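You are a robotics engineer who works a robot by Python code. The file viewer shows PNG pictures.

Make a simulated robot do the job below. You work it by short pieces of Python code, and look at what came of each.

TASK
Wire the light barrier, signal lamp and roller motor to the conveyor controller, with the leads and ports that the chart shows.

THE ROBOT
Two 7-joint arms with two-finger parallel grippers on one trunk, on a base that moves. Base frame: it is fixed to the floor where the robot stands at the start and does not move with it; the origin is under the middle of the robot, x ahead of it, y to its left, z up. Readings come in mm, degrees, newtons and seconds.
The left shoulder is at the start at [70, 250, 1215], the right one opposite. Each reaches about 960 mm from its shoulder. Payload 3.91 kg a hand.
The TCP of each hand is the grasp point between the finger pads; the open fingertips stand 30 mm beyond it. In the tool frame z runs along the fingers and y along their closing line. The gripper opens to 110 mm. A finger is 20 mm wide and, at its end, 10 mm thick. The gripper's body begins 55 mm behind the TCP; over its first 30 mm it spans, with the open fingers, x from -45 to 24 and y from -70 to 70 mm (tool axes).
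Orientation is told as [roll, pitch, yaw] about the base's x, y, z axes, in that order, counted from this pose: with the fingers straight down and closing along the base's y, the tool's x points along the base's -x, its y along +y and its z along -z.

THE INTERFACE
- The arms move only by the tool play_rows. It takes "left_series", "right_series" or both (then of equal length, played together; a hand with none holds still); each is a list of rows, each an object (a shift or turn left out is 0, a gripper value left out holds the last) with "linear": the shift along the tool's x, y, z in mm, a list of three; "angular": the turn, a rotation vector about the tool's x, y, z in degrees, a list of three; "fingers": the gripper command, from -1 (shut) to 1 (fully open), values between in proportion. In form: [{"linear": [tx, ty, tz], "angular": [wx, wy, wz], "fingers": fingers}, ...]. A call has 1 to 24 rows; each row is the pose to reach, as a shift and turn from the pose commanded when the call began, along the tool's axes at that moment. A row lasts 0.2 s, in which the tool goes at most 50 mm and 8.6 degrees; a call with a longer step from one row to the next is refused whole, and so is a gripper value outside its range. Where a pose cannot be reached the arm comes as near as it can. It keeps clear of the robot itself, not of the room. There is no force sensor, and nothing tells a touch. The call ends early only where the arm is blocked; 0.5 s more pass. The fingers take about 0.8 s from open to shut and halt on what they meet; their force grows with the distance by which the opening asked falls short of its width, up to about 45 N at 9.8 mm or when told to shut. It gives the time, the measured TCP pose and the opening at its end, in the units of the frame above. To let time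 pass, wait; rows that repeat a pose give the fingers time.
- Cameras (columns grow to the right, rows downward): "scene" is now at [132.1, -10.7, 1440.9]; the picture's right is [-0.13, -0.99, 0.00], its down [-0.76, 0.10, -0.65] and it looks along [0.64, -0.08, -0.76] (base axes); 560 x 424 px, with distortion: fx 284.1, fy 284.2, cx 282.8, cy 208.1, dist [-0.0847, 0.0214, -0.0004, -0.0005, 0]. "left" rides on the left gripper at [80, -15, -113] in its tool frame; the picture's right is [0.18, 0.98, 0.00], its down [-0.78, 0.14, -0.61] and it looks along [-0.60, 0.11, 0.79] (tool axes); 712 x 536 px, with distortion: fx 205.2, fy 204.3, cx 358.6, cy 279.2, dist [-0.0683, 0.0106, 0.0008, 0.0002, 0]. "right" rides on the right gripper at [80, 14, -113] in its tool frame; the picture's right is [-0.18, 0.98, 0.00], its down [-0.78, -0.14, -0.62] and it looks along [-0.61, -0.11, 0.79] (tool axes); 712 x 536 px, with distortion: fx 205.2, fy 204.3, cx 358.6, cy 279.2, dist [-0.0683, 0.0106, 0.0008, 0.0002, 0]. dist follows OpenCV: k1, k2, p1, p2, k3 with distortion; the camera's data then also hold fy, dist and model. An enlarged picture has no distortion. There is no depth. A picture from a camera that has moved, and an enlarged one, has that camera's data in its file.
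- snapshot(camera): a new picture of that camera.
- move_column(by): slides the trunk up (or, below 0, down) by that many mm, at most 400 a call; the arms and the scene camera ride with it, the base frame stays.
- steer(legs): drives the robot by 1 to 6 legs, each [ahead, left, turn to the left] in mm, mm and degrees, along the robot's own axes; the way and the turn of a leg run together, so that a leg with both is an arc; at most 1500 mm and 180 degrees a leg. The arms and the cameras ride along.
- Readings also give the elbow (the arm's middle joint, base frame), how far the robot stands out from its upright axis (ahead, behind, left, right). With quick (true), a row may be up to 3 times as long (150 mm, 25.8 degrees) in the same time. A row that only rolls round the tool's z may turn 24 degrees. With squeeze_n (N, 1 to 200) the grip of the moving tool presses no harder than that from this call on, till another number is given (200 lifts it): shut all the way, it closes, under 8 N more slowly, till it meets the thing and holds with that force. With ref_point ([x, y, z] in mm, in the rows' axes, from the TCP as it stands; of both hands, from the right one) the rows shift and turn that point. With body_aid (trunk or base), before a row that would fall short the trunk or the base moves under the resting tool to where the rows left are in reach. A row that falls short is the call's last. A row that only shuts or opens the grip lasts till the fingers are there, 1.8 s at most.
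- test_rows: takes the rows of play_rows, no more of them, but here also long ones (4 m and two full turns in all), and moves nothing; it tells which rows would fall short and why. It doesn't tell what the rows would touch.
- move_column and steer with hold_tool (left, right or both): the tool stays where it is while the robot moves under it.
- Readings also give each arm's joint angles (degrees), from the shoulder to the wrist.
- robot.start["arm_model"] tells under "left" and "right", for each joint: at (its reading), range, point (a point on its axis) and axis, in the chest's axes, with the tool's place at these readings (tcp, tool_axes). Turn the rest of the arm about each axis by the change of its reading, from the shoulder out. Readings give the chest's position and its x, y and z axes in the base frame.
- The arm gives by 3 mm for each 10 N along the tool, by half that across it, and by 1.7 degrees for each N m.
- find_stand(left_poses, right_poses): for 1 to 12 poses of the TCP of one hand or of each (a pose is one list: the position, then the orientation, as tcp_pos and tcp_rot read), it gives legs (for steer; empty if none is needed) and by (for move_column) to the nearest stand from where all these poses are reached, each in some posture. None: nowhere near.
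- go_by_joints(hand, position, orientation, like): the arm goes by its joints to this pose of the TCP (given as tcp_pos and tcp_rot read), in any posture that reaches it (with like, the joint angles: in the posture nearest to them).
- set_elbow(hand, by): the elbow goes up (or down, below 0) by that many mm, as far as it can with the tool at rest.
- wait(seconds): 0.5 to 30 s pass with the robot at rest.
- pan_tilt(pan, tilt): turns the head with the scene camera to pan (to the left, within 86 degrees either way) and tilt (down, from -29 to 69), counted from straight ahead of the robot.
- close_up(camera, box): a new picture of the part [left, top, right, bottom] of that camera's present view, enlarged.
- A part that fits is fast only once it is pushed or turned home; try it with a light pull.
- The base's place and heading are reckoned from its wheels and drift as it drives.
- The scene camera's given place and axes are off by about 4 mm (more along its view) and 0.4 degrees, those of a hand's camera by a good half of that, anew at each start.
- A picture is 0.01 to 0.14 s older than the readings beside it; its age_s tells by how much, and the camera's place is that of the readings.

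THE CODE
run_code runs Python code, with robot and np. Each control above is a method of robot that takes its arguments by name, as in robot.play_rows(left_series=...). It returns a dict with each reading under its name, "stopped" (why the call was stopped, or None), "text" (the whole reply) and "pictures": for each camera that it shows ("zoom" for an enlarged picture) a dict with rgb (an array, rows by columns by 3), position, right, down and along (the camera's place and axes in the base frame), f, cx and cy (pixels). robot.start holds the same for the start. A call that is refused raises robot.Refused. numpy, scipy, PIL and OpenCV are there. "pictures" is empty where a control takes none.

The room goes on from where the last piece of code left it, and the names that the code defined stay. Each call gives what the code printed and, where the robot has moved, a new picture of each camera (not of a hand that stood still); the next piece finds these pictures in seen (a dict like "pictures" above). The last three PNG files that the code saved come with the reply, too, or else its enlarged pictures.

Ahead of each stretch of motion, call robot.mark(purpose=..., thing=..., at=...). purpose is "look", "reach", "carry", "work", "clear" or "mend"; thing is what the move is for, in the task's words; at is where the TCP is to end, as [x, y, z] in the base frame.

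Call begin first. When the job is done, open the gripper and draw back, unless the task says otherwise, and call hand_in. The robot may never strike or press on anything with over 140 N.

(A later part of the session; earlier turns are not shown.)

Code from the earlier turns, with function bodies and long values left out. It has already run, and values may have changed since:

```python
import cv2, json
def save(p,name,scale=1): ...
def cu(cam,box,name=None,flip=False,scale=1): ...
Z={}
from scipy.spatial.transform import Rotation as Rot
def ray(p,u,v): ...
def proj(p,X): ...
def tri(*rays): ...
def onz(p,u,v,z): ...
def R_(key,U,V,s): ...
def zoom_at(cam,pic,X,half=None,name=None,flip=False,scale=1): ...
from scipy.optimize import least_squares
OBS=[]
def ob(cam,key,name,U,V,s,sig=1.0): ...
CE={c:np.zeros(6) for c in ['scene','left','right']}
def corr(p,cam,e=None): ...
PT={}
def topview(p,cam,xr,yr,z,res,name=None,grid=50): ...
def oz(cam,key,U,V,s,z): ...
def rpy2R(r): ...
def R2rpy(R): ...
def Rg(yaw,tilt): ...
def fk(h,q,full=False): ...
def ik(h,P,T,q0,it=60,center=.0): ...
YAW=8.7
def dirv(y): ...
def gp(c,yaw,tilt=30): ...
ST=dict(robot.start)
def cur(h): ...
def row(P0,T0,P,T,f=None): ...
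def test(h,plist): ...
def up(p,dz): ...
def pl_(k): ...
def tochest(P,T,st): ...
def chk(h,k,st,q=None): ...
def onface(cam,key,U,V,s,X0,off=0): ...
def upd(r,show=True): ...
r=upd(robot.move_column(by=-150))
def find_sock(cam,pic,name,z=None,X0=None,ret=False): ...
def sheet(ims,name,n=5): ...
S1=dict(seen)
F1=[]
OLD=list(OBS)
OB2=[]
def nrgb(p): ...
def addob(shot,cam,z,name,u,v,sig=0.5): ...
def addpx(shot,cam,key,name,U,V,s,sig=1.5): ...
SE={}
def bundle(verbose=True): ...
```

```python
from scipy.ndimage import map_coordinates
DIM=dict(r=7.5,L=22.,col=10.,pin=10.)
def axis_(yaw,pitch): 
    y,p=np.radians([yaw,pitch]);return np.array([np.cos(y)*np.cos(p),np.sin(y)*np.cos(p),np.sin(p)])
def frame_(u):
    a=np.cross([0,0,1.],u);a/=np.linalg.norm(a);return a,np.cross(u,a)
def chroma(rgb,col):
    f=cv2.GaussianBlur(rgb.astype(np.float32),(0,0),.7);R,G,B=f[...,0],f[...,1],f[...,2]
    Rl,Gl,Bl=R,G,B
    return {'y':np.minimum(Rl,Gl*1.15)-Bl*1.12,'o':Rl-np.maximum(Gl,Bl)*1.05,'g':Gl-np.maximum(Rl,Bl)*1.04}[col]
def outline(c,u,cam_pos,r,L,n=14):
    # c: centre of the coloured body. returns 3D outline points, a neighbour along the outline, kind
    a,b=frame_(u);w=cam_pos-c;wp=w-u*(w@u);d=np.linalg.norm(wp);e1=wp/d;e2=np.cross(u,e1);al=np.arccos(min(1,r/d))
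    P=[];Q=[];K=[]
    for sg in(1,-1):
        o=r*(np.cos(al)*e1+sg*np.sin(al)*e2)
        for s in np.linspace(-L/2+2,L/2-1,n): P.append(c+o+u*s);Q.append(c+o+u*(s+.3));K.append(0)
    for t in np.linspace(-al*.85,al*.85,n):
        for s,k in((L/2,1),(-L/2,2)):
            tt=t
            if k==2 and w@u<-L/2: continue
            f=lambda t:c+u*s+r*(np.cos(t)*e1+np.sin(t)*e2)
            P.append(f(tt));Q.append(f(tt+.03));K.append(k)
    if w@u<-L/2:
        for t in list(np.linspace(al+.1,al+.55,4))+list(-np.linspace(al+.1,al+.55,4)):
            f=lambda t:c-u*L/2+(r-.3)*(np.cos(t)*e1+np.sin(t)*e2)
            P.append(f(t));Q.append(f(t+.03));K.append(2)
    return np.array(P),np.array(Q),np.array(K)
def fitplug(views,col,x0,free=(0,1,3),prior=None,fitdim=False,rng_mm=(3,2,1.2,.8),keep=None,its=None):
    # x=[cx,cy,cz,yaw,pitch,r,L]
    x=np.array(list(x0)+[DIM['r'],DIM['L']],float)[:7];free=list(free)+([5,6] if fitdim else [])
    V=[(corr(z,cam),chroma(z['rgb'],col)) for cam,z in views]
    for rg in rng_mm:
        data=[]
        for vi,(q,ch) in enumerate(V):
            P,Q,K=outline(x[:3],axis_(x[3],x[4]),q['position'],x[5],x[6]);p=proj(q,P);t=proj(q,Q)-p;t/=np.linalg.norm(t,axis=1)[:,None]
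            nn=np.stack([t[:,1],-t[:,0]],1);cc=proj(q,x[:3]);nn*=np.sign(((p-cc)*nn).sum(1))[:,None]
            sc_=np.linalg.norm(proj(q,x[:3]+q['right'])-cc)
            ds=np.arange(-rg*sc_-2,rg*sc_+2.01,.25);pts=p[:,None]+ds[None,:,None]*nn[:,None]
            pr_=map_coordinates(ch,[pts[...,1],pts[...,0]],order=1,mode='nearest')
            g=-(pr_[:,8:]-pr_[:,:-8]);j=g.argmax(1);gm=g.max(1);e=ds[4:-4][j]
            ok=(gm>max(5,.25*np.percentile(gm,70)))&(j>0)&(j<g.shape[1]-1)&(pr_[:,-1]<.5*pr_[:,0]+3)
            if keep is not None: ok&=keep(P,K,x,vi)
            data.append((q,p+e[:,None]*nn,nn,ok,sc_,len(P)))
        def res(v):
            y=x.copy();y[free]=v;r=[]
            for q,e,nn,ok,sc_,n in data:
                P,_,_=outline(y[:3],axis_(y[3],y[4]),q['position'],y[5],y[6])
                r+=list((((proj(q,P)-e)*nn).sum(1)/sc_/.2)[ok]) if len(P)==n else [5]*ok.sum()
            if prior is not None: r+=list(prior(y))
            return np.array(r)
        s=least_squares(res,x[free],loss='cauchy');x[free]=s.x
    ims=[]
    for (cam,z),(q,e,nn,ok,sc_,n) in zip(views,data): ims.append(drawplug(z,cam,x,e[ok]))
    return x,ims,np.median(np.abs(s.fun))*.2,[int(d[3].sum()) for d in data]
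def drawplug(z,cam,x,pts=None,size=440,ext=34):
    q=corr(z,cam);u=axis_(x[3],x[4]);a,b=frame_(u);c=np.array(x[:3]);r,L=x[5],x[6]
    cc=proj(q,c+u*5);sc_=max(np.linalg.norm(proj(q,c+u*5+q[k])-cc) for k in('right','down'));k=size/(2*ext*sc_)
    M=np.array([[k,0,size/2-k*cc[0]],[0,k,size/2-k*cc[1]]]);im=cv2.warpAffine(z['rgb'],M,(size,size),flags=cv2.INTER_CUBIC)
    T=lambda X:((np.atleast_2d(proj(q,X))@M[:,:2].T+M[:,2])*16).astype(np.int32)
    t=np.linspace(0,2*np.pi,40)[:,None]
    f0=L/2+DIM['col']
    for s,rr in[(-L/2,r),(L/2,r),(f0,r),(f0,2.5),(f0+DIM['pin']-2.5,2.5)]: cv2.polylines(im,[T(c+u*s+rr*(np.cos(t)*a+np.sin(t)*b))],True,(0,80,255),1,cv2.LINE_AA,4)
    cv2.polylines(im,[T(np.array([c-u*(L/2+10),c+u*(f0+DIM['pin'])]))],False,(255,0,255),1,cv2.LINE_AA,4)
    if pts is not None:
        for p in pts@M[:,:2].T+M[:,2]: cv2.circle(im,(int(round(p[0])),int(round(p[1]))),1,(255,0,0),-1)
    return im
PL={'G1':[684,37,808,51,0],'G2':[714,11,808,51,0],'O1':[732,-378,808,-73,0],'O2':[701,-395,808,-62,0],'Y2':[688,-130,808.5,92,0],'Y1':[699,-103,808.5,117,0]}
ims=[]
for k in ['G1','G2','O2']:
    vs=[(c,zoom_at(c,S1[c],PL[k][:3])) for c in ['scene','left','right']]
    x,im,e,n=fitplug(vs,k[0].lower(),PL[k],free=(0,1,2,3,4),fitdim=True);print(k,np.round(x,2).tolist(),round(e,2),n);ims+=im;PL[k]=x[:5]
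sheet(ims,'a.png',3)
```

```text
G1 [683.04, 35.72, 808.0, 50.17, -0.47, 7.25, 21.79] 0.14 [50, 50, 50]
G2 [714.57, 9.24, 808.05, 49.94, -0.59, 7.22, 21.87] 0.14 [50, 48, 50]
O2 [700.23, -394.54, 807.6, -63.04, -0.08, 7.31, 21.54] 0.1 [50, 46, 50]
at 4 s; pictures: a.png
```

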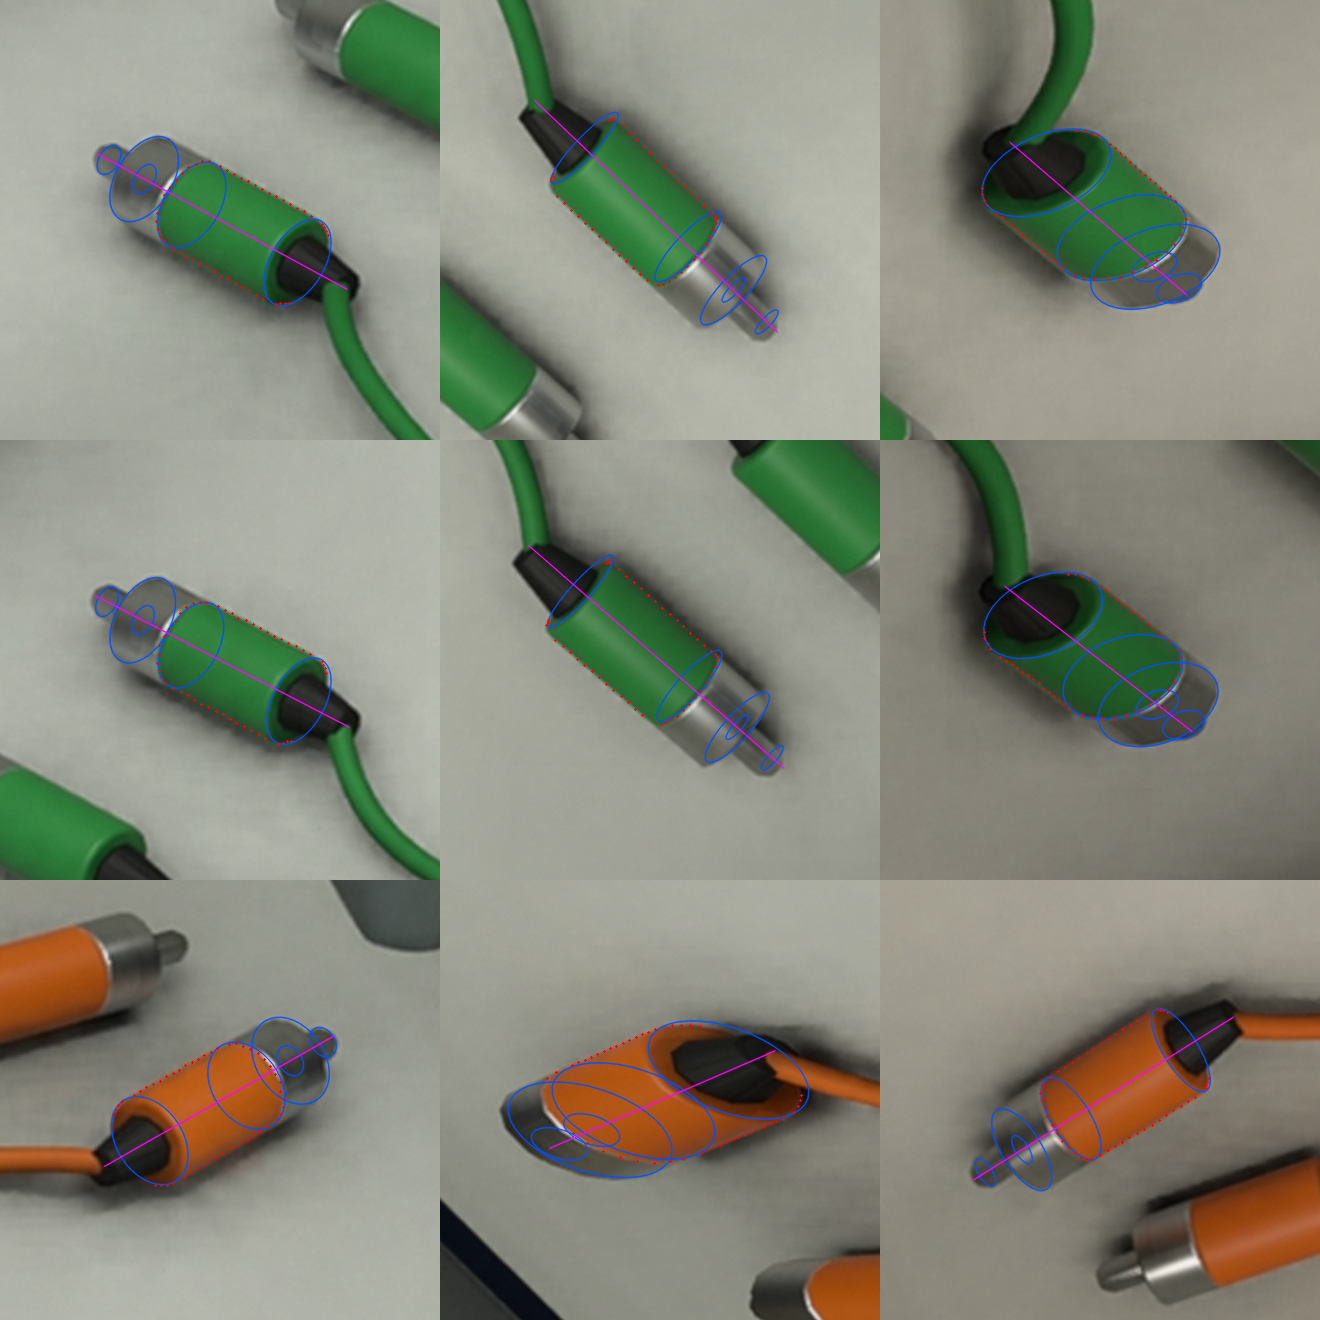

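```python
DIM.update(r=7.3,L=21.8,pin=11.)
ims=[];VY={}
for k in ['O1','Y2','Y1']:
    vs=[(c,zoom_at(c,S1[c],PL[k][:3])) for c in ['scene','left','right']];VY[k]=vs
    x,im,e,n=fitplug(vs,k[0].lower(),PL[k],free=(0,1,2,3,4));print(k,np.round(x,2).tolist(),round(e,2),n);ims+=im;PL[k]=x[:5]
sheet(ims,'a.png',3)
a=topview(VY['Y2'][0][1],'scene',(650,735),(-185,-65),803,.15,None,10)
b=topview(VY['Y2'][1][1],'left',(650,735),(-185,-65),803,.15,None,10)
c=topview(VY['Y2'][0][1],'scene',(650,735),(-185,-65),808,.15,None,10)
d=topview(VY['Y2'][1][1],'left',(650,735),(-185,-65),808,.15,None,10)
sheet([a,b,c,d],'b.png',2)
```

```text
O1 [731.8, -377.41, 806.49, -76.16, -0.55, 7.3, 21.8] 0.08 [50, 39, 50]
Y2 [689.0, -128.95, 807.28, 95.52, 3.16, 7.3, 21.8] 0.15 [55, 42, 46]
Y1 [700.21, -101.62, 807.21, 118.56, 1.4, 7.3, 21.8] 0.12 [45, 42, 33]
at 4 s; pictures: a.png, b.png
```

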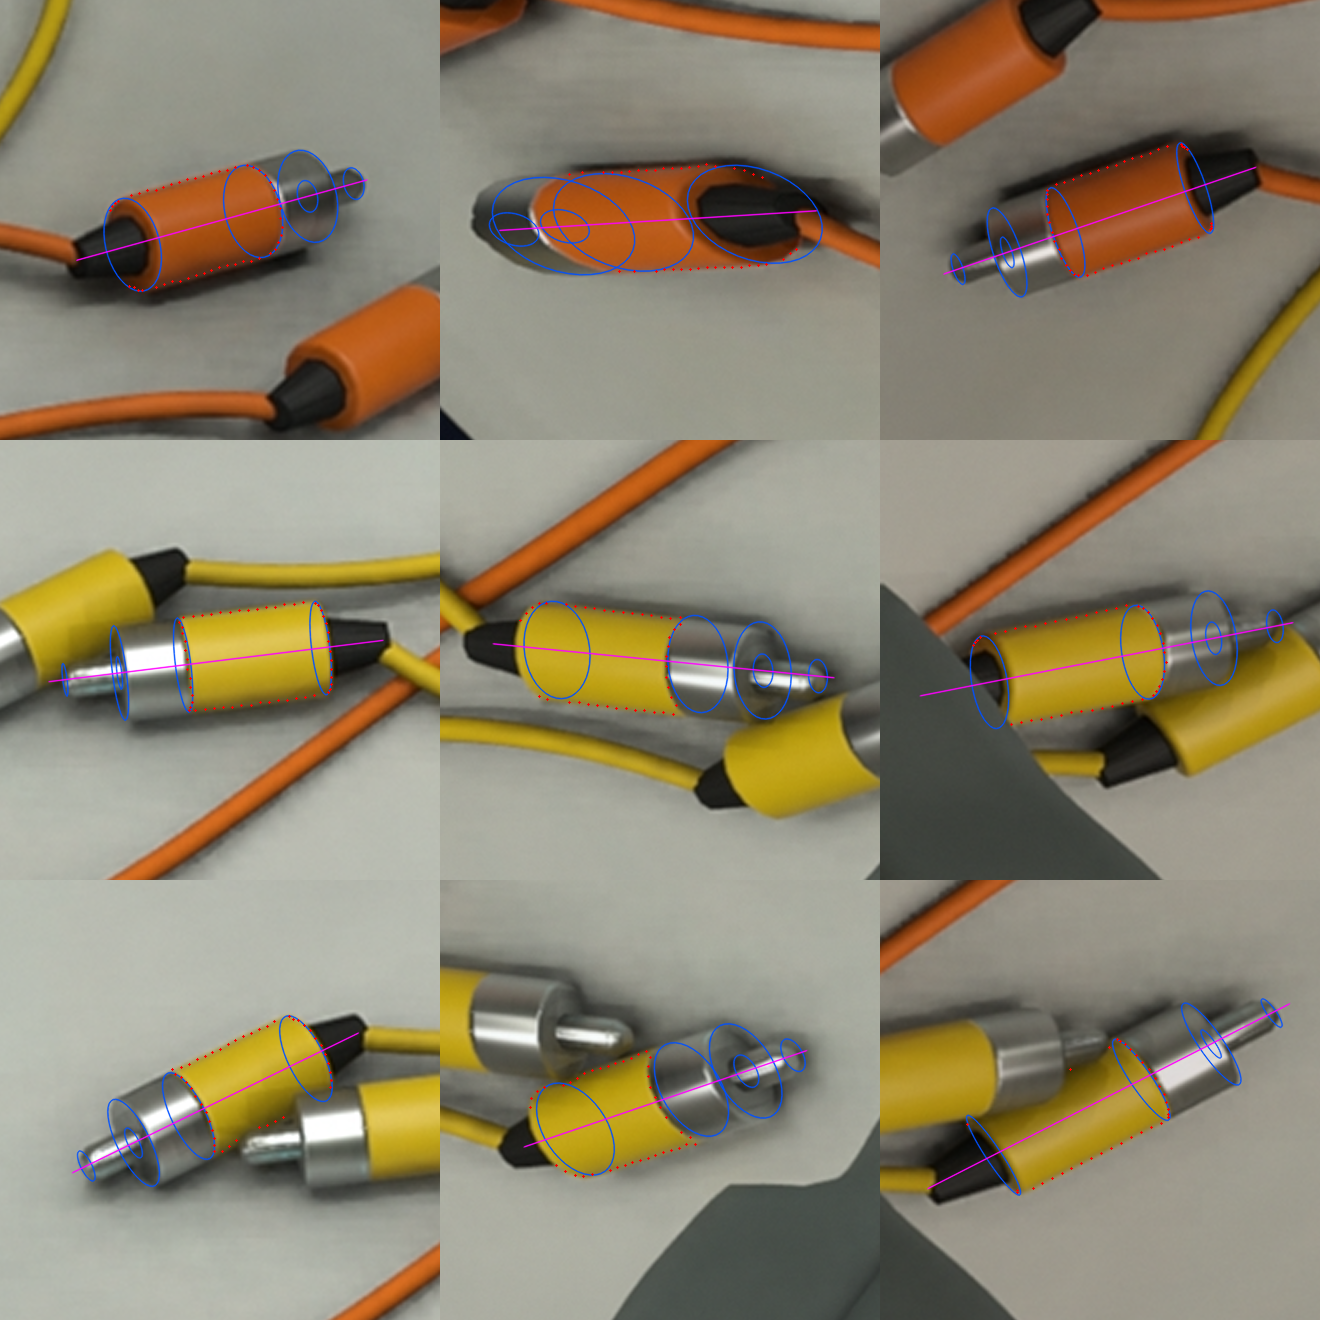

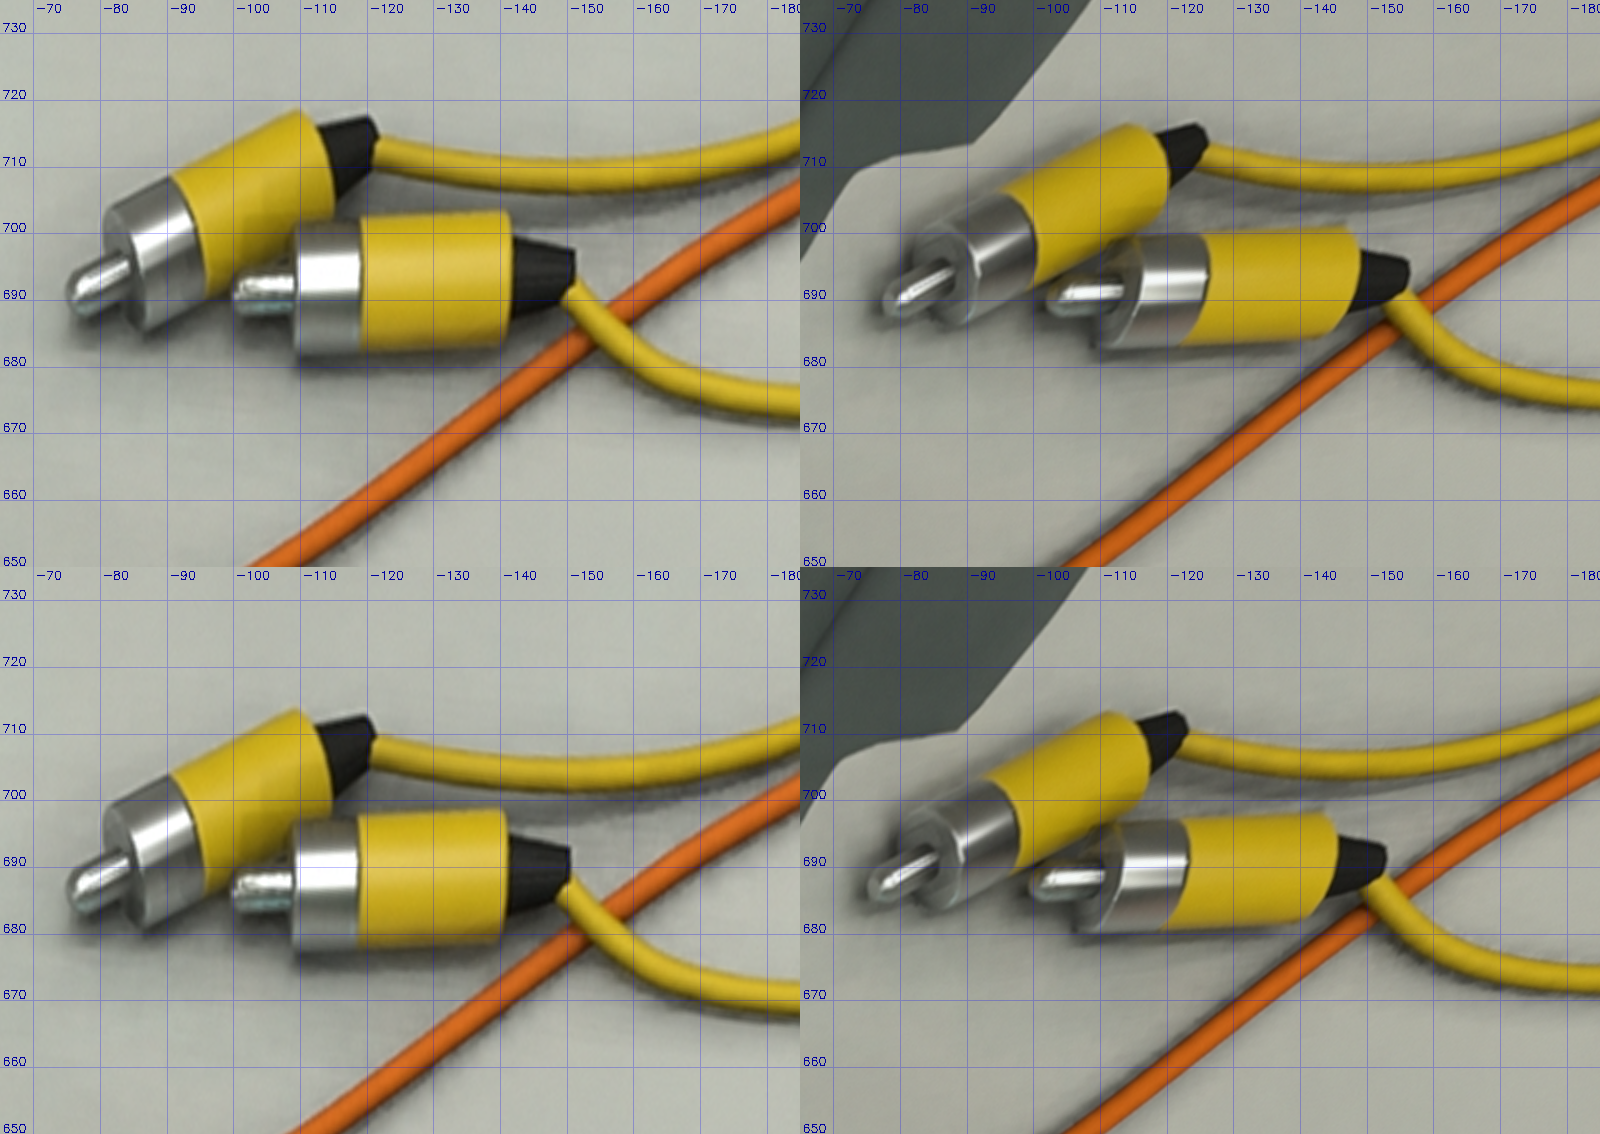

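```python
def toolpt(h,p): P,T=cur(h);return P+np.array(p,float)@T.T
ims=[];FZ={}
for h in['left','right']:
    w=ST[h+'_grip_width']/2
    for sg in(1,-1):
        z=zoom_at(h,S1[h],toolpt(h,[0,sg*w,25]));FZ[h,sg]=z;im=z['rgb'].copy();q=corr(z,h)
        im=np.clip(im.astype(float)*1.5,0,255).astype(np.uint8)
        for p in[[10,sg*w,30],[-10,sg*w,30],[10,sg*(w+10),30],[10,sg*w,0]]:
            u,v=proj(q,toolpt(h,p));cv2.circle(im,(int(round(u)),int(round(v))),3,(255,0,0),1);print(h,p,round(u,1),round(v,1))
        ims.append(im)
sheet(ims,'a.png',2)
```

```text
left [10, 54.95, 30] 357.0 192.5
left [-10, 54.95, 30] 306.8 309.1
left [10, 64.95, 30] 425.0 203.6
left [10, 54.95, 0] 421.3 318.0
left [10, -54.95, 30] 372.6 189.8
left [-10, -54.95, 30] 378.6 322.5
left [10, -64.95, 30] 293.7 176.9
left [10, -54.95, 0] 296.2 301.1
right [10, 54.8, 30] 344.9 181.5
right [-10, 54.8, 30] 340.2 316.0
right [10, 64.8, 30] 425.0 168.3
right [10, 54.8, 0] 421.5 296.2
right [10, -54.8, 30] 349.4 188.5
right [-10, -54.8, 30] 402.2 306.6
right [10, -64.8, 30] 280.0 200.0
right [10, -54.8, 0] 280.5 318.6
at 4 s; pictures: a.png
```

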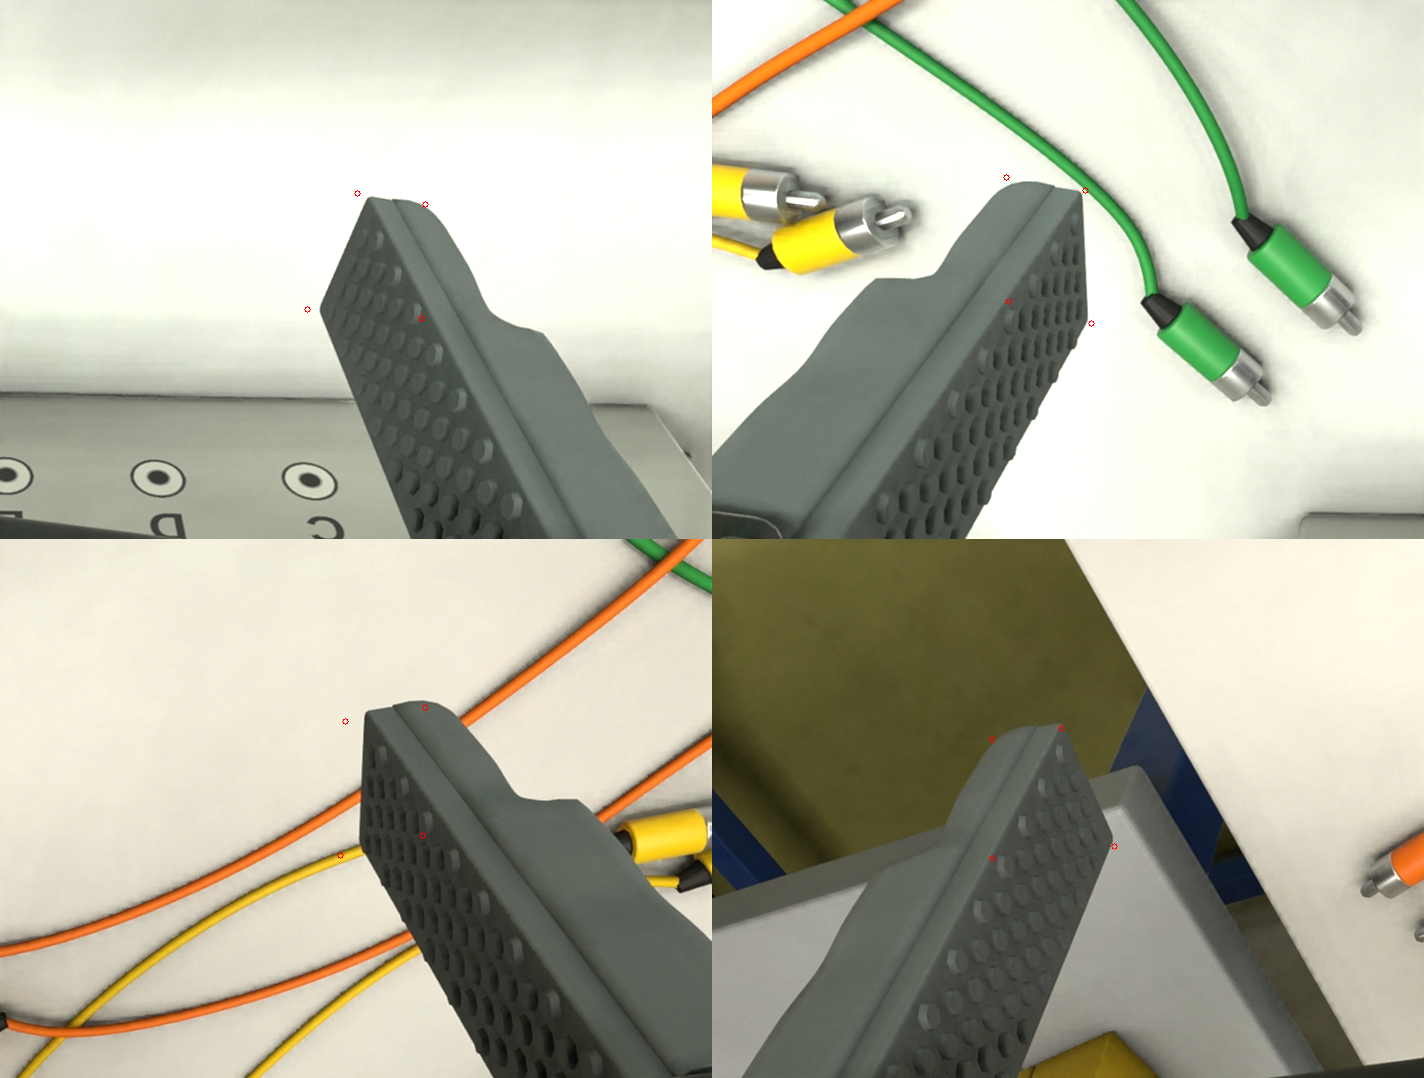

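```python
FOB=[]
def addfinger(h,z,sx,sy,u,v):
    P,T=cur(h);q=corr(z,h,np.zeros(6));A=np.stack([q['right'],q['down'],q['along']],1)
    FOB.append((h,A.T@T,A.T@(P-q['position']),z['f'],np.array([z['cx'],z['cy']]),sx,sy,ST[h+'_grip_width']/2,np.array([u,v],float)))
for h,sy,a,b in[('left',1,(368,197),(320,309)),('left',-1,(370,190),(375,320)),('right',1,(365,172),(360,306)),('right',-1,(348,185),(401,301))]:
    addfinger(h,FZ[h,sy],1,sy,*a);addfinger(h,FZ[h,sy],-1,sy,*b)
for o in FOB[::2]: print(o[0],np.round(-o[1].T@o[2],2).tolist())
def fres(ce,g):
    r=[]
    for h,M,t,f,c,sx,sy,w,uv in FOB:
        e=ce[h];X=M@np.array([sx*g[0],sy*(w+g[1]),g[2]])+t-e[:3];X=Rot.from_rotvec(np.radians(e[3:])).inv().apply(X)
        r+=list((X[:2]/X[2]*f+c-uv)/2.)
    return np.r_[r,(g-[9.7,.9,29.8])/[.4,.4,.4]]
FG=np.array([9.7,.9,29.8])
def bundle(verbose=True):
    global FG
    cams=['scene','left','right']
    names=sorted({o[3] for o in OB2}-set('ABCDEF'))
    names=[n for n in names if len({o[0] for o in OB2 if o[3]==n})>=2]
    obs=[o for o in OB2 if o[3] in names or o[3] in set('ABCDEF')]
    shots=sorted({o[0] for o in obs})
    x0=list(np.concatenate([CE[c] for c in cams]))+[*PT['A'],8.7,50]+[0,0,0]+list(FG)
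    for n in names: x0+=list(PT[n] if n in PT else tri(*[ray(o[2],o[4],o[5]) for o in obs if o[3]==n])[0])
    ns=len(x0);x0+=[0]*(6*len(shots))
    A=np.array([corr(o[2],o[1],np.zeros(6))[k] for o in obs for k in('right','down','along')]).reshape(-1,3,3).transpose(0,2,1)
    O=np.array([o[2]['position'] for o in obs],float);ff=np.array([o[2]['f'] for o in obs]);cc=np.array([[o[2]['cx'],o[2]['cy']] for o in obs]);uv=np.array([o[4:6] for o in obs]);sg=np.array([o[6] for o in obs])
    ci=np.array([cams.index(o[1]) for o in obs]);si=np.array([shots.index(o[0]) for o in obs]);old=np.array([o[0] in('0scene','0left','0right') for o in obs])
    alln=list('ABCDEF')+names;pi=np.array([alln.index(o[3]) for o in obs])
    def pts(x):
        a=np.radians(x[21]);return np.vstack([x[18:21]+np.arange(6)[:,None]*x[22]*np.array([np.sin(a),-np.cos(a),0]),x[29:ns].reshape(-1,3)])
    def res(x):
        P=pts(x);X=P[pi].copy()
        X[old]=Rot.from_euler('z',x[25],degrees=True).apply(X[old])+[x[23],x[24],0]
        se=x[ns:].reshape(-1,6);e=x[:18].reshape(3,6)[ci]+se[si]
        c=np.einsum('nij,ni->nj',A,X-O)-e[:,:3]
        c=Rot.from_rotvec(np.radians(e[:,3:])).inv().apply(c)
        r=((c[:,:2]/c[:,2:]*ff[:,None]+cc-uv)/sg[:,None]).ravel()
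        zs=np.array([P[alln.index(n),2] for n in ['g1b','g1t','y1b','o1b','o2b']]);zk=np.array([P[alln.index(n),2] for n in ['A','L','M','LB']])
        return np.r_[r,x[:18]/[3,3,5,.3,.3,.3,2,2,3,.25,.25,.25,2,2,3,.25,.25,.25],x[23:26]/[3,3,.4],(se/[.35,.35,.35,.07,.07,.07]).ravel(),(zs-zs.mean())/.7,(zk-zk.mean())/.5,(x[22]-50)/.3,fres({'left':x[6:12],'right':x[12:18]},x[26:29])]
    s=least_squares(res,np.array(x0,float),loss='soft_l1',f_scale=2)
    x=s.x;FG=x[26:29];CE.update({c:x[6*i:6*i+6] for i,c in enumerate(cams)});PT.update(dict(zip(alln,pts(x))));SE.update(dict(zip(shots,x[ns:].reshape(-1,6))))
    sd=np.sqrt(np.diag(np.linalg.inv(s.jac.T@s.jac)))
    if verbose:
        print('rms %.2f yaw %.2f pitch %.2f'%(np.sqrt(np.mean(s.fun**2)),x[21],x[22]),'sdA',sd[18:21],'drift',np.round(x[23:26],2).tolist(),'finger',FG)
        for i,c in enumerate(cams): print(c,np.round(CE[c],2).tolist(),'sd',np.round(sd[6*i:6*i+6],2).tolist())
        print({n:PT[n].round(1).tolist() for n in alln if verbose>1 or n[0].isupper()})
    return s
s=bundle(2)
for k in ['O1','Y2','Y1']:
    x,im,e,n=fitplug(VY[k],k[0].lower(),PL[k],free=(0,1,2,3));print(k,np.round(x,2).tolist(),round(e,2),n);PL[k]=x[:5]
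stn=(117.5,-69.5,0,-150)
for tl in(0,10,20):
    print(tl,[(k,h,)+tuple(np.round(chk(h,gp(c,yw,tl),stn)[1:],0).tolist()) for k,h,c,yw in [('Y2','left',PL['Y2'][:3],93),('B','left',PT['B']-21*dirv(YAW),YAW),('O1','right',PL['O1'][:3],-76),('D','right',PT['D']-21*dirv(YAW),YAW)]])
for P,yw,tl in [((620,-450,1050),-60,15),((650,-430,1020),-70,15)]:
    q,e,m=chk('right',(np.array(P,float),Rg(yw,tl)),stn); print(q,e,m,fk('right',q,True)[2][3])
```

```text
left [80.42, -13.06, -114.32]
left [80.42, -13.06, -114.32]
right [81.0, 15.2, -112.73]
right [81.0, 15.2, -112.73]
rms 0.40 yaw 8.73 pitch 49.88 sdA [1.1 0.7 1.3] drift [-2.16, 0.75, -0.0] finger [ 9.7  1.  29.8]
scene [0.64, 0.12, 3.61, -0.09, 0.18, -0.5] sd [1.3, 2.04, 1.27, 0.17, 0.12, 0.09]
left [0.41, -0.11, -0.94, -0.13, -0.17, 0.14] sd [0.31, 0.58, 1.09, 0.17, 0.09, 0.09]
right [-2.43, 1.26, 1.64, -0.07, 0.22, 0.04] sd [0.27, 0.51, 1.07, 0.14, 0.08, 0.08]
{'A': [740.7, 325.2, 844.9], 'B': [748.3, 275.9, 844.9], 'C': [755.9, 226.6, 844.9], 'D': [763.5, 177.3, 844.9], 'E': [771.0, 128.0, 844.9], 'F': [778.6, 78.6, 844.9], 'L': [812.6, -143.0, 845.0], 'LB': [705.0, 556.8, 845.1], 'M': [839.7, -320.2, 845.2], 'g1b': [671.9, 20.3, 807.9], 'g1t': [701.5, 56.6, 807.9], 'o1b': [727.3, -358.8, 808.0], 'o2b': [692.7, -377.5, 807.8], 'x1': [551.9, -95.9, 803.4], 'x2': [595.8, -143.1, 803.6], 'x3': [598.5, -33.0, 803.3], 'y1b': [708.8, -121.4, 808.3], 'y2b': [689.2, -150.9, 808.8]}
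O1 [732.65, -378.57, 806.32, -76.13, -0.55, 7.3, 21.8] 0.11 [50, 41, 50]
Y2 [690.41, -129.91, 806.41, 95.54, 3.16, 7.3, 21.8] 0.14 [55, 43, 46]
Y1 [701.23, -102.71, 806.8, 118.09, 1.4, 7.3, 21.8] 0.13 [47, 49, 34]
0 [('Y2', 'left', 0.0, 32.0), ('B', 'left', 0.0, 28.0), ('O1', 'right', 0.0, 32.0), ('D', 'right', 21.0, 0.0)]
10 [('Y2', 'left', 0.0, 26.0), ('B', 'left', 0.0, 34.0), ('O1', 'right', 0.0, 29.0), ('D', 'right', 0.0, 4.0)]
20 [('Y2', 'left', 0.0, 19.0), ('B', 'left', 0.0, 34.0), ('O1', 'right', 0.0, 25.0), ('D', 'right', 0.0, 7.0)]
[ 123.6   64.7 -103.8  114.6  -84.5  104.2  -73.1] 8.701811392977716e-13 10.805413779429614 [ 225.7 -602.8  101.6]
[ 120.1   59.1 -106.4  110.7  -85.5  101.2  -61.8] 2.943805391371614e-14 13.751255849144329 [ 260.5 -583.   107.6]
at 4 s; pictures: none, as the robot has not moved
```

```python
Pr,Tr=np.array([630,-450,1040.]),Rg(-65,18)
q,e,m=chk('right',(Pr,Tr),stn);q0=np.array(ST['right_joint angles'])
print(q,m)
for a in np.linspace(0,1,9):
    p,t,pts,_=fk('right',q0+(q-q0)*a,True);print(p+ST['chest position'],pts[3]+ST['chest position'],t[:,2])
```

```text
[ 123.3   62.8 -106.   114.2  -87.3  104.   -67.6] 10.955787150261088
[ 531.7 -348.6 1047.8] [ 292.  -623.8 1305.2] [ 0. -0. -1.]
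[ 527.8 -438.5 1064.8] [ 214.2 -661.1 1274.5] [ 0.1  0.  -1. ]
[ 515.4 -502.1 1056.4] [ 165.  -690.2 1218.1] [ 0.1  0.1 -1. ]
[ 512.8 -532.5 1029.8] [ 152.2 -709.9 1152.8] [ 0.1  0.1 -1. ]
[ 527.1 -531.5 1000.7] [ 174.5 -719.7 1096.7] [ 0.1  0.2 -1. ]
[ 553.9 -508.3  982.9] [ 222.3 -719.7 1065.5] [ 0.1  0.2 -1. ]
[ 584.2 -477.4  983. ] [ 280.4 -710.3 1068.2] [ 0.1  0.1 -1. ]
[ 611.1 -453.9 1001.7] [ 330.8 -692.5 1105.8] [ 0.1 -0.  -1. ]
[ 630.5 -450.1 1040.1] [ 357.5 -667.6 1171. ] [ 0.1 -0.3 -1. ]
at 4 s; pictures: none, as the robot has not moved
```

```python
from scipy.interpolate import PchipInterpolator,CubicSpline
o,d=ray(corr(S1['left'],'left'),350,299);P,T=cur('left');dd=T.T@d;print('body edge angle',np.degrees(np.arctan2(-dd[0],dd[2])))
def fcmd(w): return float(np.clip(w/55-1,-1,1))
FC={'left':1.,'right':1.}
def plan(h,wps,v=38,w=7.,f=None,fspan=(0.1,.9),start=None,nmin=2):
    """wps: list of (P,T). smooth path with eased ends; returns list of (P,T,f)"""
    P0,T0=start or cur(h)
    Ps=np.array([P0]+[np.array(p[0],float) for p in wps]);Ts=[T0]+[p[1] for p in wps]
    E=np.array([R2rpy(T) for T in Ts]);E[:,2]=np.degrees(np.unwrap(np.radians(E[:,2])))
    seg=np.maximum(np.linalg.norm(np.diff(Ps,axis=0),axis=1),1e-3)**.75+.5*np.abs(np.diff(E,axis=0)).max(1)**.75;t=np.r_[0,np.cumsum(seg)]
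    sp=PchipInterpolator(t,np.c_[Ps,E]);tt=np.linspace(0,t[-1],600);X=sp(tt)
    Rs=Rot.from_euler('xyz',X[:,3:],degrees=True)
    ds=np.maximum(np.linalg.norm(np.diff(X[:,:3],axis=0),axis=1)/v,np.degrees((Rs[1:]*Rs[:-1].inv()).magnitude())/w)+1e-9
    S=np.r_[0,np.cumsum(ds)];L=S[-1];ra=min(2.,max(L,.01));n=max(nmin,int(np.ceil(L+ra)))
    u=np.linspace(0,n,2001);vel=np.minimum(1,np.minimum(u,n-u)/min(ra,n/2));c=np.r_[0,np.cumsum((vel[1:]+vel[:-1]))];c*=L/c[-1]
    out=[]
    for i in range(1,n+1):
        x=sp(np.interp(np.interp(i,u,c),S,tt));ff=None
        if f is not None: ff=FC[h]+(f-FC[h])*float(np.clip((i/n-fspan[0])/(fspan[1]-fspan[0]),0,1))
        out.append((x[:3],rpy2R(x[3:]),ff))
    return out
def play(show=True,check=True,**kw):
    hs=[h for h in('left','right') if h in kw];pl={h:list(kw.pop(h)) for h in hs};n=max(len(p) for p in pl.values())
    for h in hs: pl[h]+=[pl[h][-1]]*(n-len(pl[h]))
    org={h:cur(h) for h in hs}
    if check:
        st_=max(1,int(np.ceil(n/24)));idx=list(range(n-1,-1,-st_))[::-1]
        t=robot.test_rows(**{h+'_series':[row(*org[h],*pl[h][i]) for i in idx] for h in hs})['text']
        if 'short' in t and 'no row' not in t.lower(): print('NOT PLAYED:',t);return None
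    k=int(np.ceil(n/24));cuts=np.linspace(0,n,k+1).round().astype(int)
    for a,b in zip(cuts[:-1],cuts[1:]):
        r=robot.play_rows(**{h+'_series':[row(*org[h],*p) for p in pl[h][a:b]] for h in hs},**kw);upd(r,show)
        for h in hs:
            org[h]=pl[h][b-1][:2]
            fs=[p[2] for p in pl[h][a:b] if p[2] is not None]
            if fs:FC[h]=fs[-1]
        if r['stopped']: print(r['text']);break
    return r
robot.mark(purpose='reach',thing='plug of the orange lead',at=Pr.tolist())
r=upd(robot.go_by_joints(hand='right',position=Pr.tolist(),orientation=R2rpy(Tr).tolist(),like=q.tolist()));print(ST['right_joint angles'])
hov=(np.array([689.5,-131.5,872.]),Rg(93,3))
pp=plan('left',[(np.array([650,-60,965.]),Rg(60,2)),hov],f=fcmd(22));print(len(pp))
print(test('left',[p[:2] for p in pp]))
```

```text
body edge angle 43.69093410467588
t 10.9 stopped None | L [594.5, 83.4, 1014.7] [0.1, 0.2, 0.1] 109.9 | R [630.2, -449.7, 1039.6] [-0.2, -17.8, -64.9] 109.6
[120.9, 63.5, -102.2, 114.7, -87.8, 105.9, -67.4]
16
every row is in reach
at 11 s; pictures: scene, right
```

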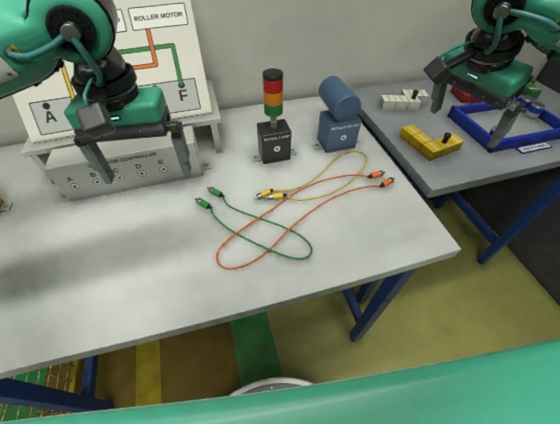

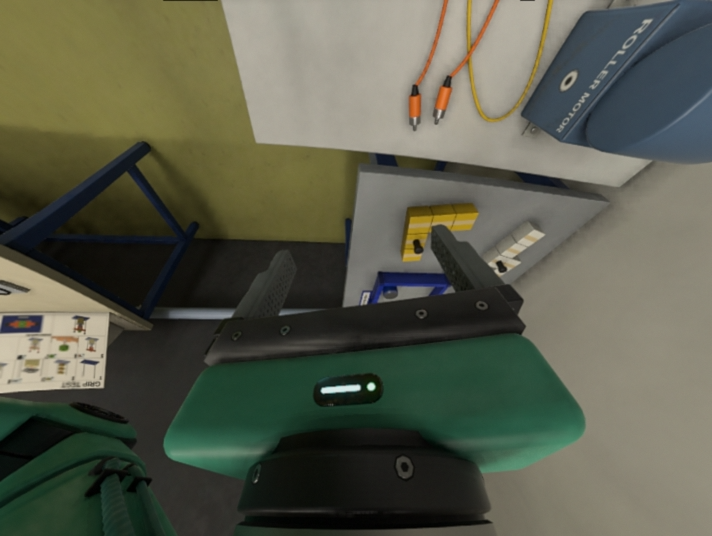

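```python
S2=dict(seen);q2=corr(S2['right'],'right')
print('other stand feet',onz(q2,145,148,0),onz(q2,192,230,0),'its top corner',onz(q2,152,326,780))
f=find_sock('right',S2['right'],'M');print(f['d'],f['ncc']);addob('2right','right',f['z'],'M',f['u'],f['v'],.8)
f=find_sock('scene',S2['scene'],'M');print(f['d'],f['ncc'])
VO={k:zoom_at('right',S2['right'],PL[k][:3]) for k in['O1','O2']}
robot.mark(purpose='reach',thing='plug of the yellow lead',at=[689,-131,834])
r=play(left=pp)
print(ST['left_joint angles'],ST['left_elbow'],ST['chest position'])
```

```text
other stand feet [-262.4 -989.7    0. ] [ -220.4 -1535.      0. ] its top corner [  -18.6 -1319.2   780. ]
(np.float64(1.1019698201323145), np.float64(0.5442651502871625)) 0.9244350790977478
(np.float64(0.0952823005187047), np.float64(0.2229337444534258)) 0.9339650869369507
t 15.2 stopped None | L [688.9, -131.6, 874.3] [-0.1, -3.1, 93.1] 21.7 | R [630.3, -450.1, 1039.4] [-0.2, -17.8, -64.9] 109.6
[94.5, 8.1, -95.1, 86.1, -86.2, 88.7, -9.4] [586.0, 217.3, 1093.7] [121.8, -71.4, 1061.5]
at 15 s; pictures: scene, left, 076_zoom.png, 077_zoom.png, 078_zoom.png
```

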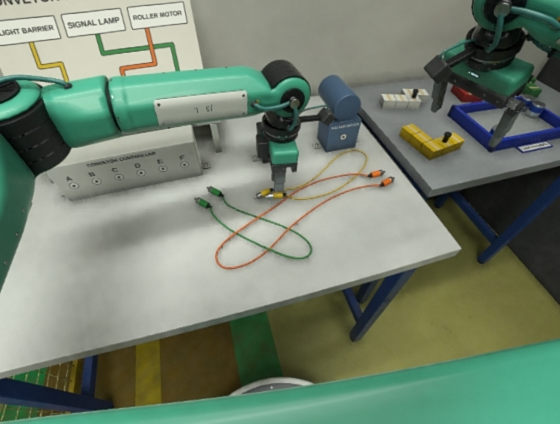

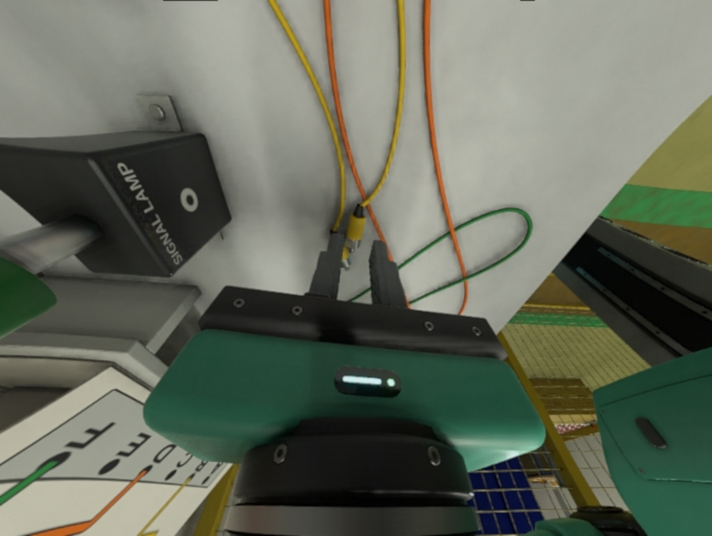

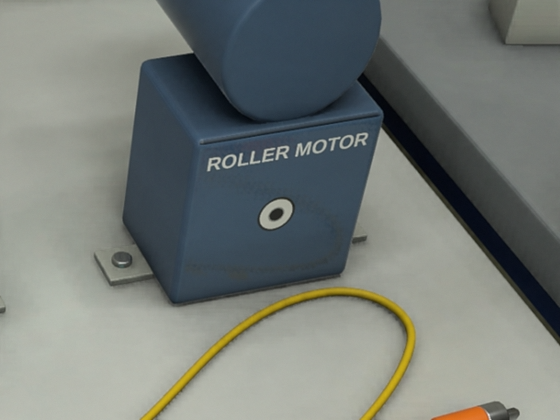

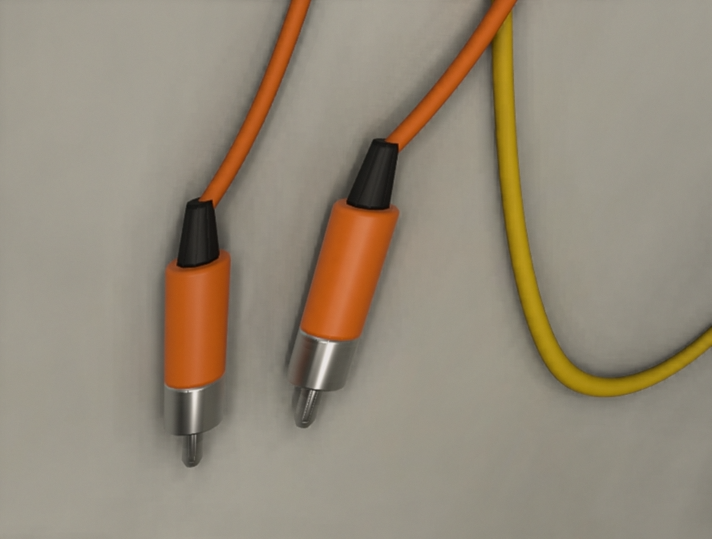

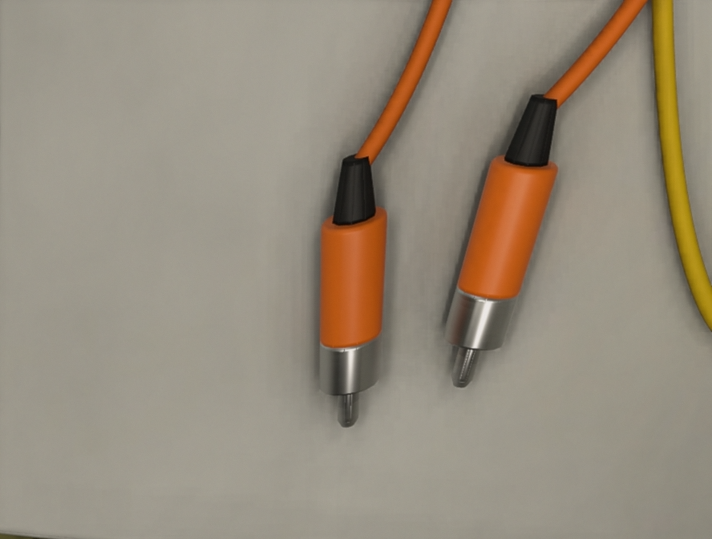

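```python
S3=dict(seen)
def socks(shot,cam,pic,ks,sig=.5,thr=.88):
    out=[]
    for k in ks:
        try: f=find_sock(cam,pic,k)
        except Exception as ex: print(k,'fail',ex);continue
        ok=f['ncc']>thr and 3.1<f['rad']<3.9;print(shot,k,np.round(f['d'],2).tolist(),round(f['ncc'],2),round(f['rad'],2),ok)
        if ok: addob(shot,cam,f['z'],k,f['u'],f['v'],sig)
        out.append(f['im'])
    return out
socks('3left','left',S3['left'],['L'],.8);socks('3scene','scene',S3['scene'],['A','B','D','F','M'])
s=bundle()
zl=zoom_at('left',S3['left'],PL['Y2'][:3],name='b.png',scale=1.5)
notrear=lambda P,K,x,vi:K!=2
x,im,e,n=fitplug(VY['Y2']+[('left',zl)],'y',[*PL['Y2'][:3],93,0],free=(0,1,2,3,4),keep=notrear);print(np.round(x,2).tolist(),e,n)
x1,im1,e,n=fitplug([('left',zl)],'y',[*x[:2],807,93,0],free=(0,1,3),keep=notrear);print(np.round(x1,2).tolist(),e,n)
t1=topview(zl,'left',(650,735),(-185,-85),806,.15,None,10);t2=topview(zl,'left',(650,735),(-185,-85),801.7,.15,None,10)
sheet(im+im1,'a.png',5);sheet([t1,t2],'c.png')
```

```text
3left L [1.2, -3.14] 0.92 3.45 True
3scene A [-0.21, 0.05] 0.93 3.47 True
3scene B [-0.3, 0.19] 0.93 3.47 True
3scene D [-0.24, 0.08] 0.92 3.5 True
3scene F [-0.24, 0.11] 0.92 3.5 True
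3scene M [0.06, 0.25] 0.93 3.45 True
rms 0.42 yaw 8.64 pitch 49.93 sdA [0.8 0.7 0.9] drift [-1.86, 0.59, -0.0] finger [ 9.7  1.  29.8]
scene [0.25, 0.37, 3.14, 0.0, 0.22, -0.42] sd [1.18, 1.98, 0.89, 0.16, 0.1, 0.08]
left [0.57, -0.79, -1.0, -0.38, -0.22, 0.2] sd [0.3, 0.47, 0.71, 0.13, 0.08, 0.07]
right [-2.46, 1.14, 1.32, -0.14, 0.23, 0.13] sd [0.26, 0.4, 0.72, 0.1, 0.07, 0.07]
{'A': [742.2, 325.3, 845.6], 'B': [749.7, 276.0, 845.6], 'C': [757.2, 226.6, 845.6], 'D': [764.7, 177.3, 845.6], 'E': [772.2, 127.9, 845.6], 'F': [779.7, 78.5, 845.6], 'L': [813.9, -143.5, 845.5], 'LB': [706.7, 557.3, 845.8], 'M': [840.5, -321.0, 845.7]}
[690.94, -129.81, 807.0, 94.84, 3.29, 7.3, 21.8] 0.11567306358917302 [39, 36, 41, 42]
[691.05, -129.19, 807.0, 92.51, 0.0, 7.3, 21.8] 0.12916812870555677 [42]
at 15 s; pictures: b.png, c.png
```

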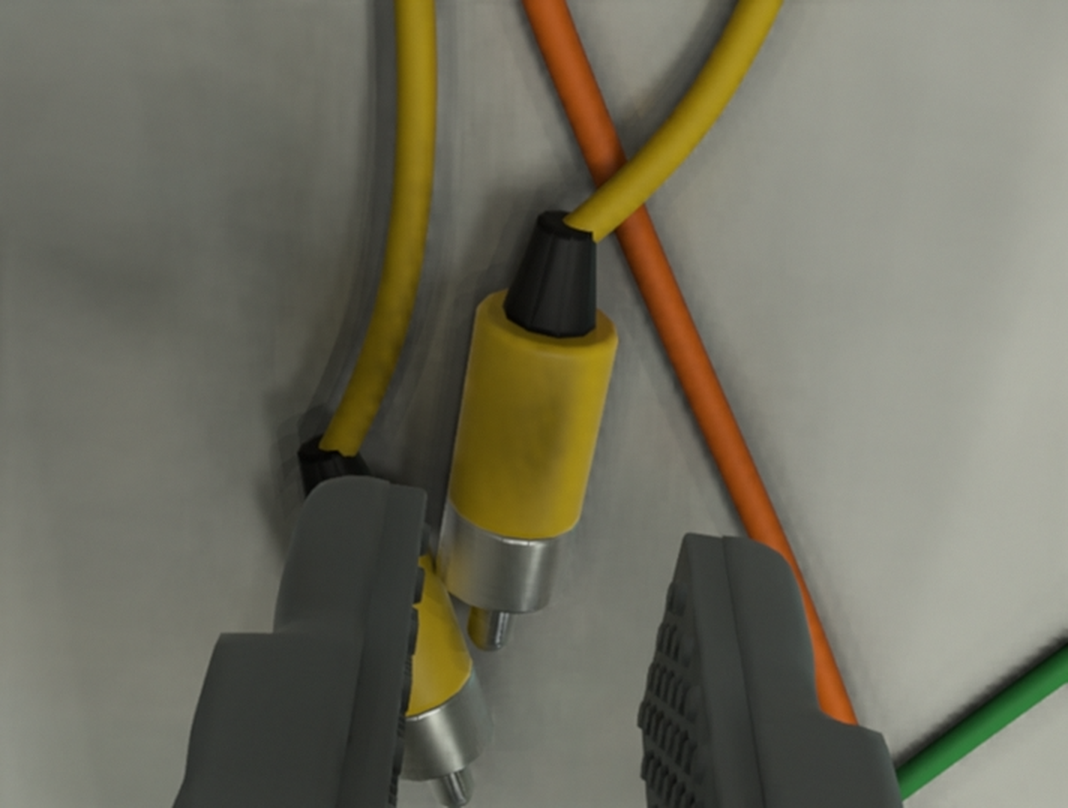

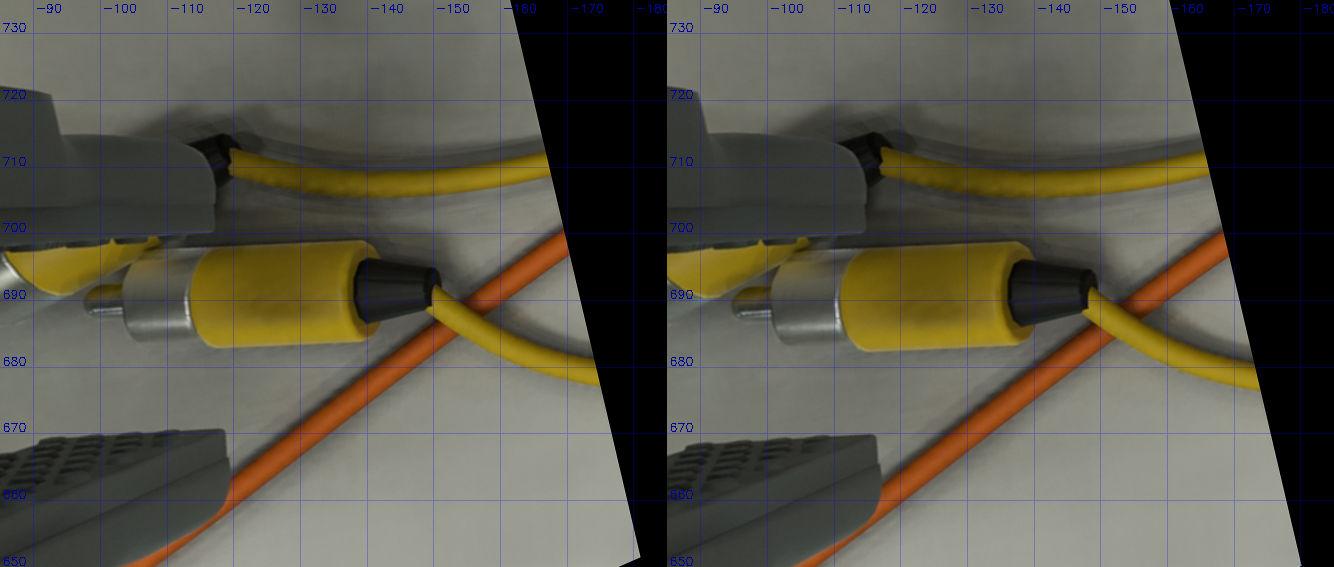

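```python
pp=plan('left',[(np.array([688.9,-131.5,850.]),Rg(92.6,1.5)),(np.array([688.4,-131.5,834.3]),Rg(92.5,1.5))],v=10)
r=play(left=pp)
S4=robot.snapshot(camera='left')['pictures'];zl=zoom_at('left',S4['left'],PL['Y2'][:3],name='a.png',scale=1.5)
sp=robot.snapshot(camera='scene')['pictures']['scene'];zs=zoom_at('scene',sp,PL['Y2'][:3],name='b.png',scale=2)
```

```text
t 17.0 stopped None | L [688.7, -130.7, 836.0] [-0.1, -1.5, 92.4] 21.6 | R [629.3, -450.8, 1039.2] [-0.2, -17.8, -64.9] 109.6
at 18 s; pictures: scene, left, a.png, b.png
```

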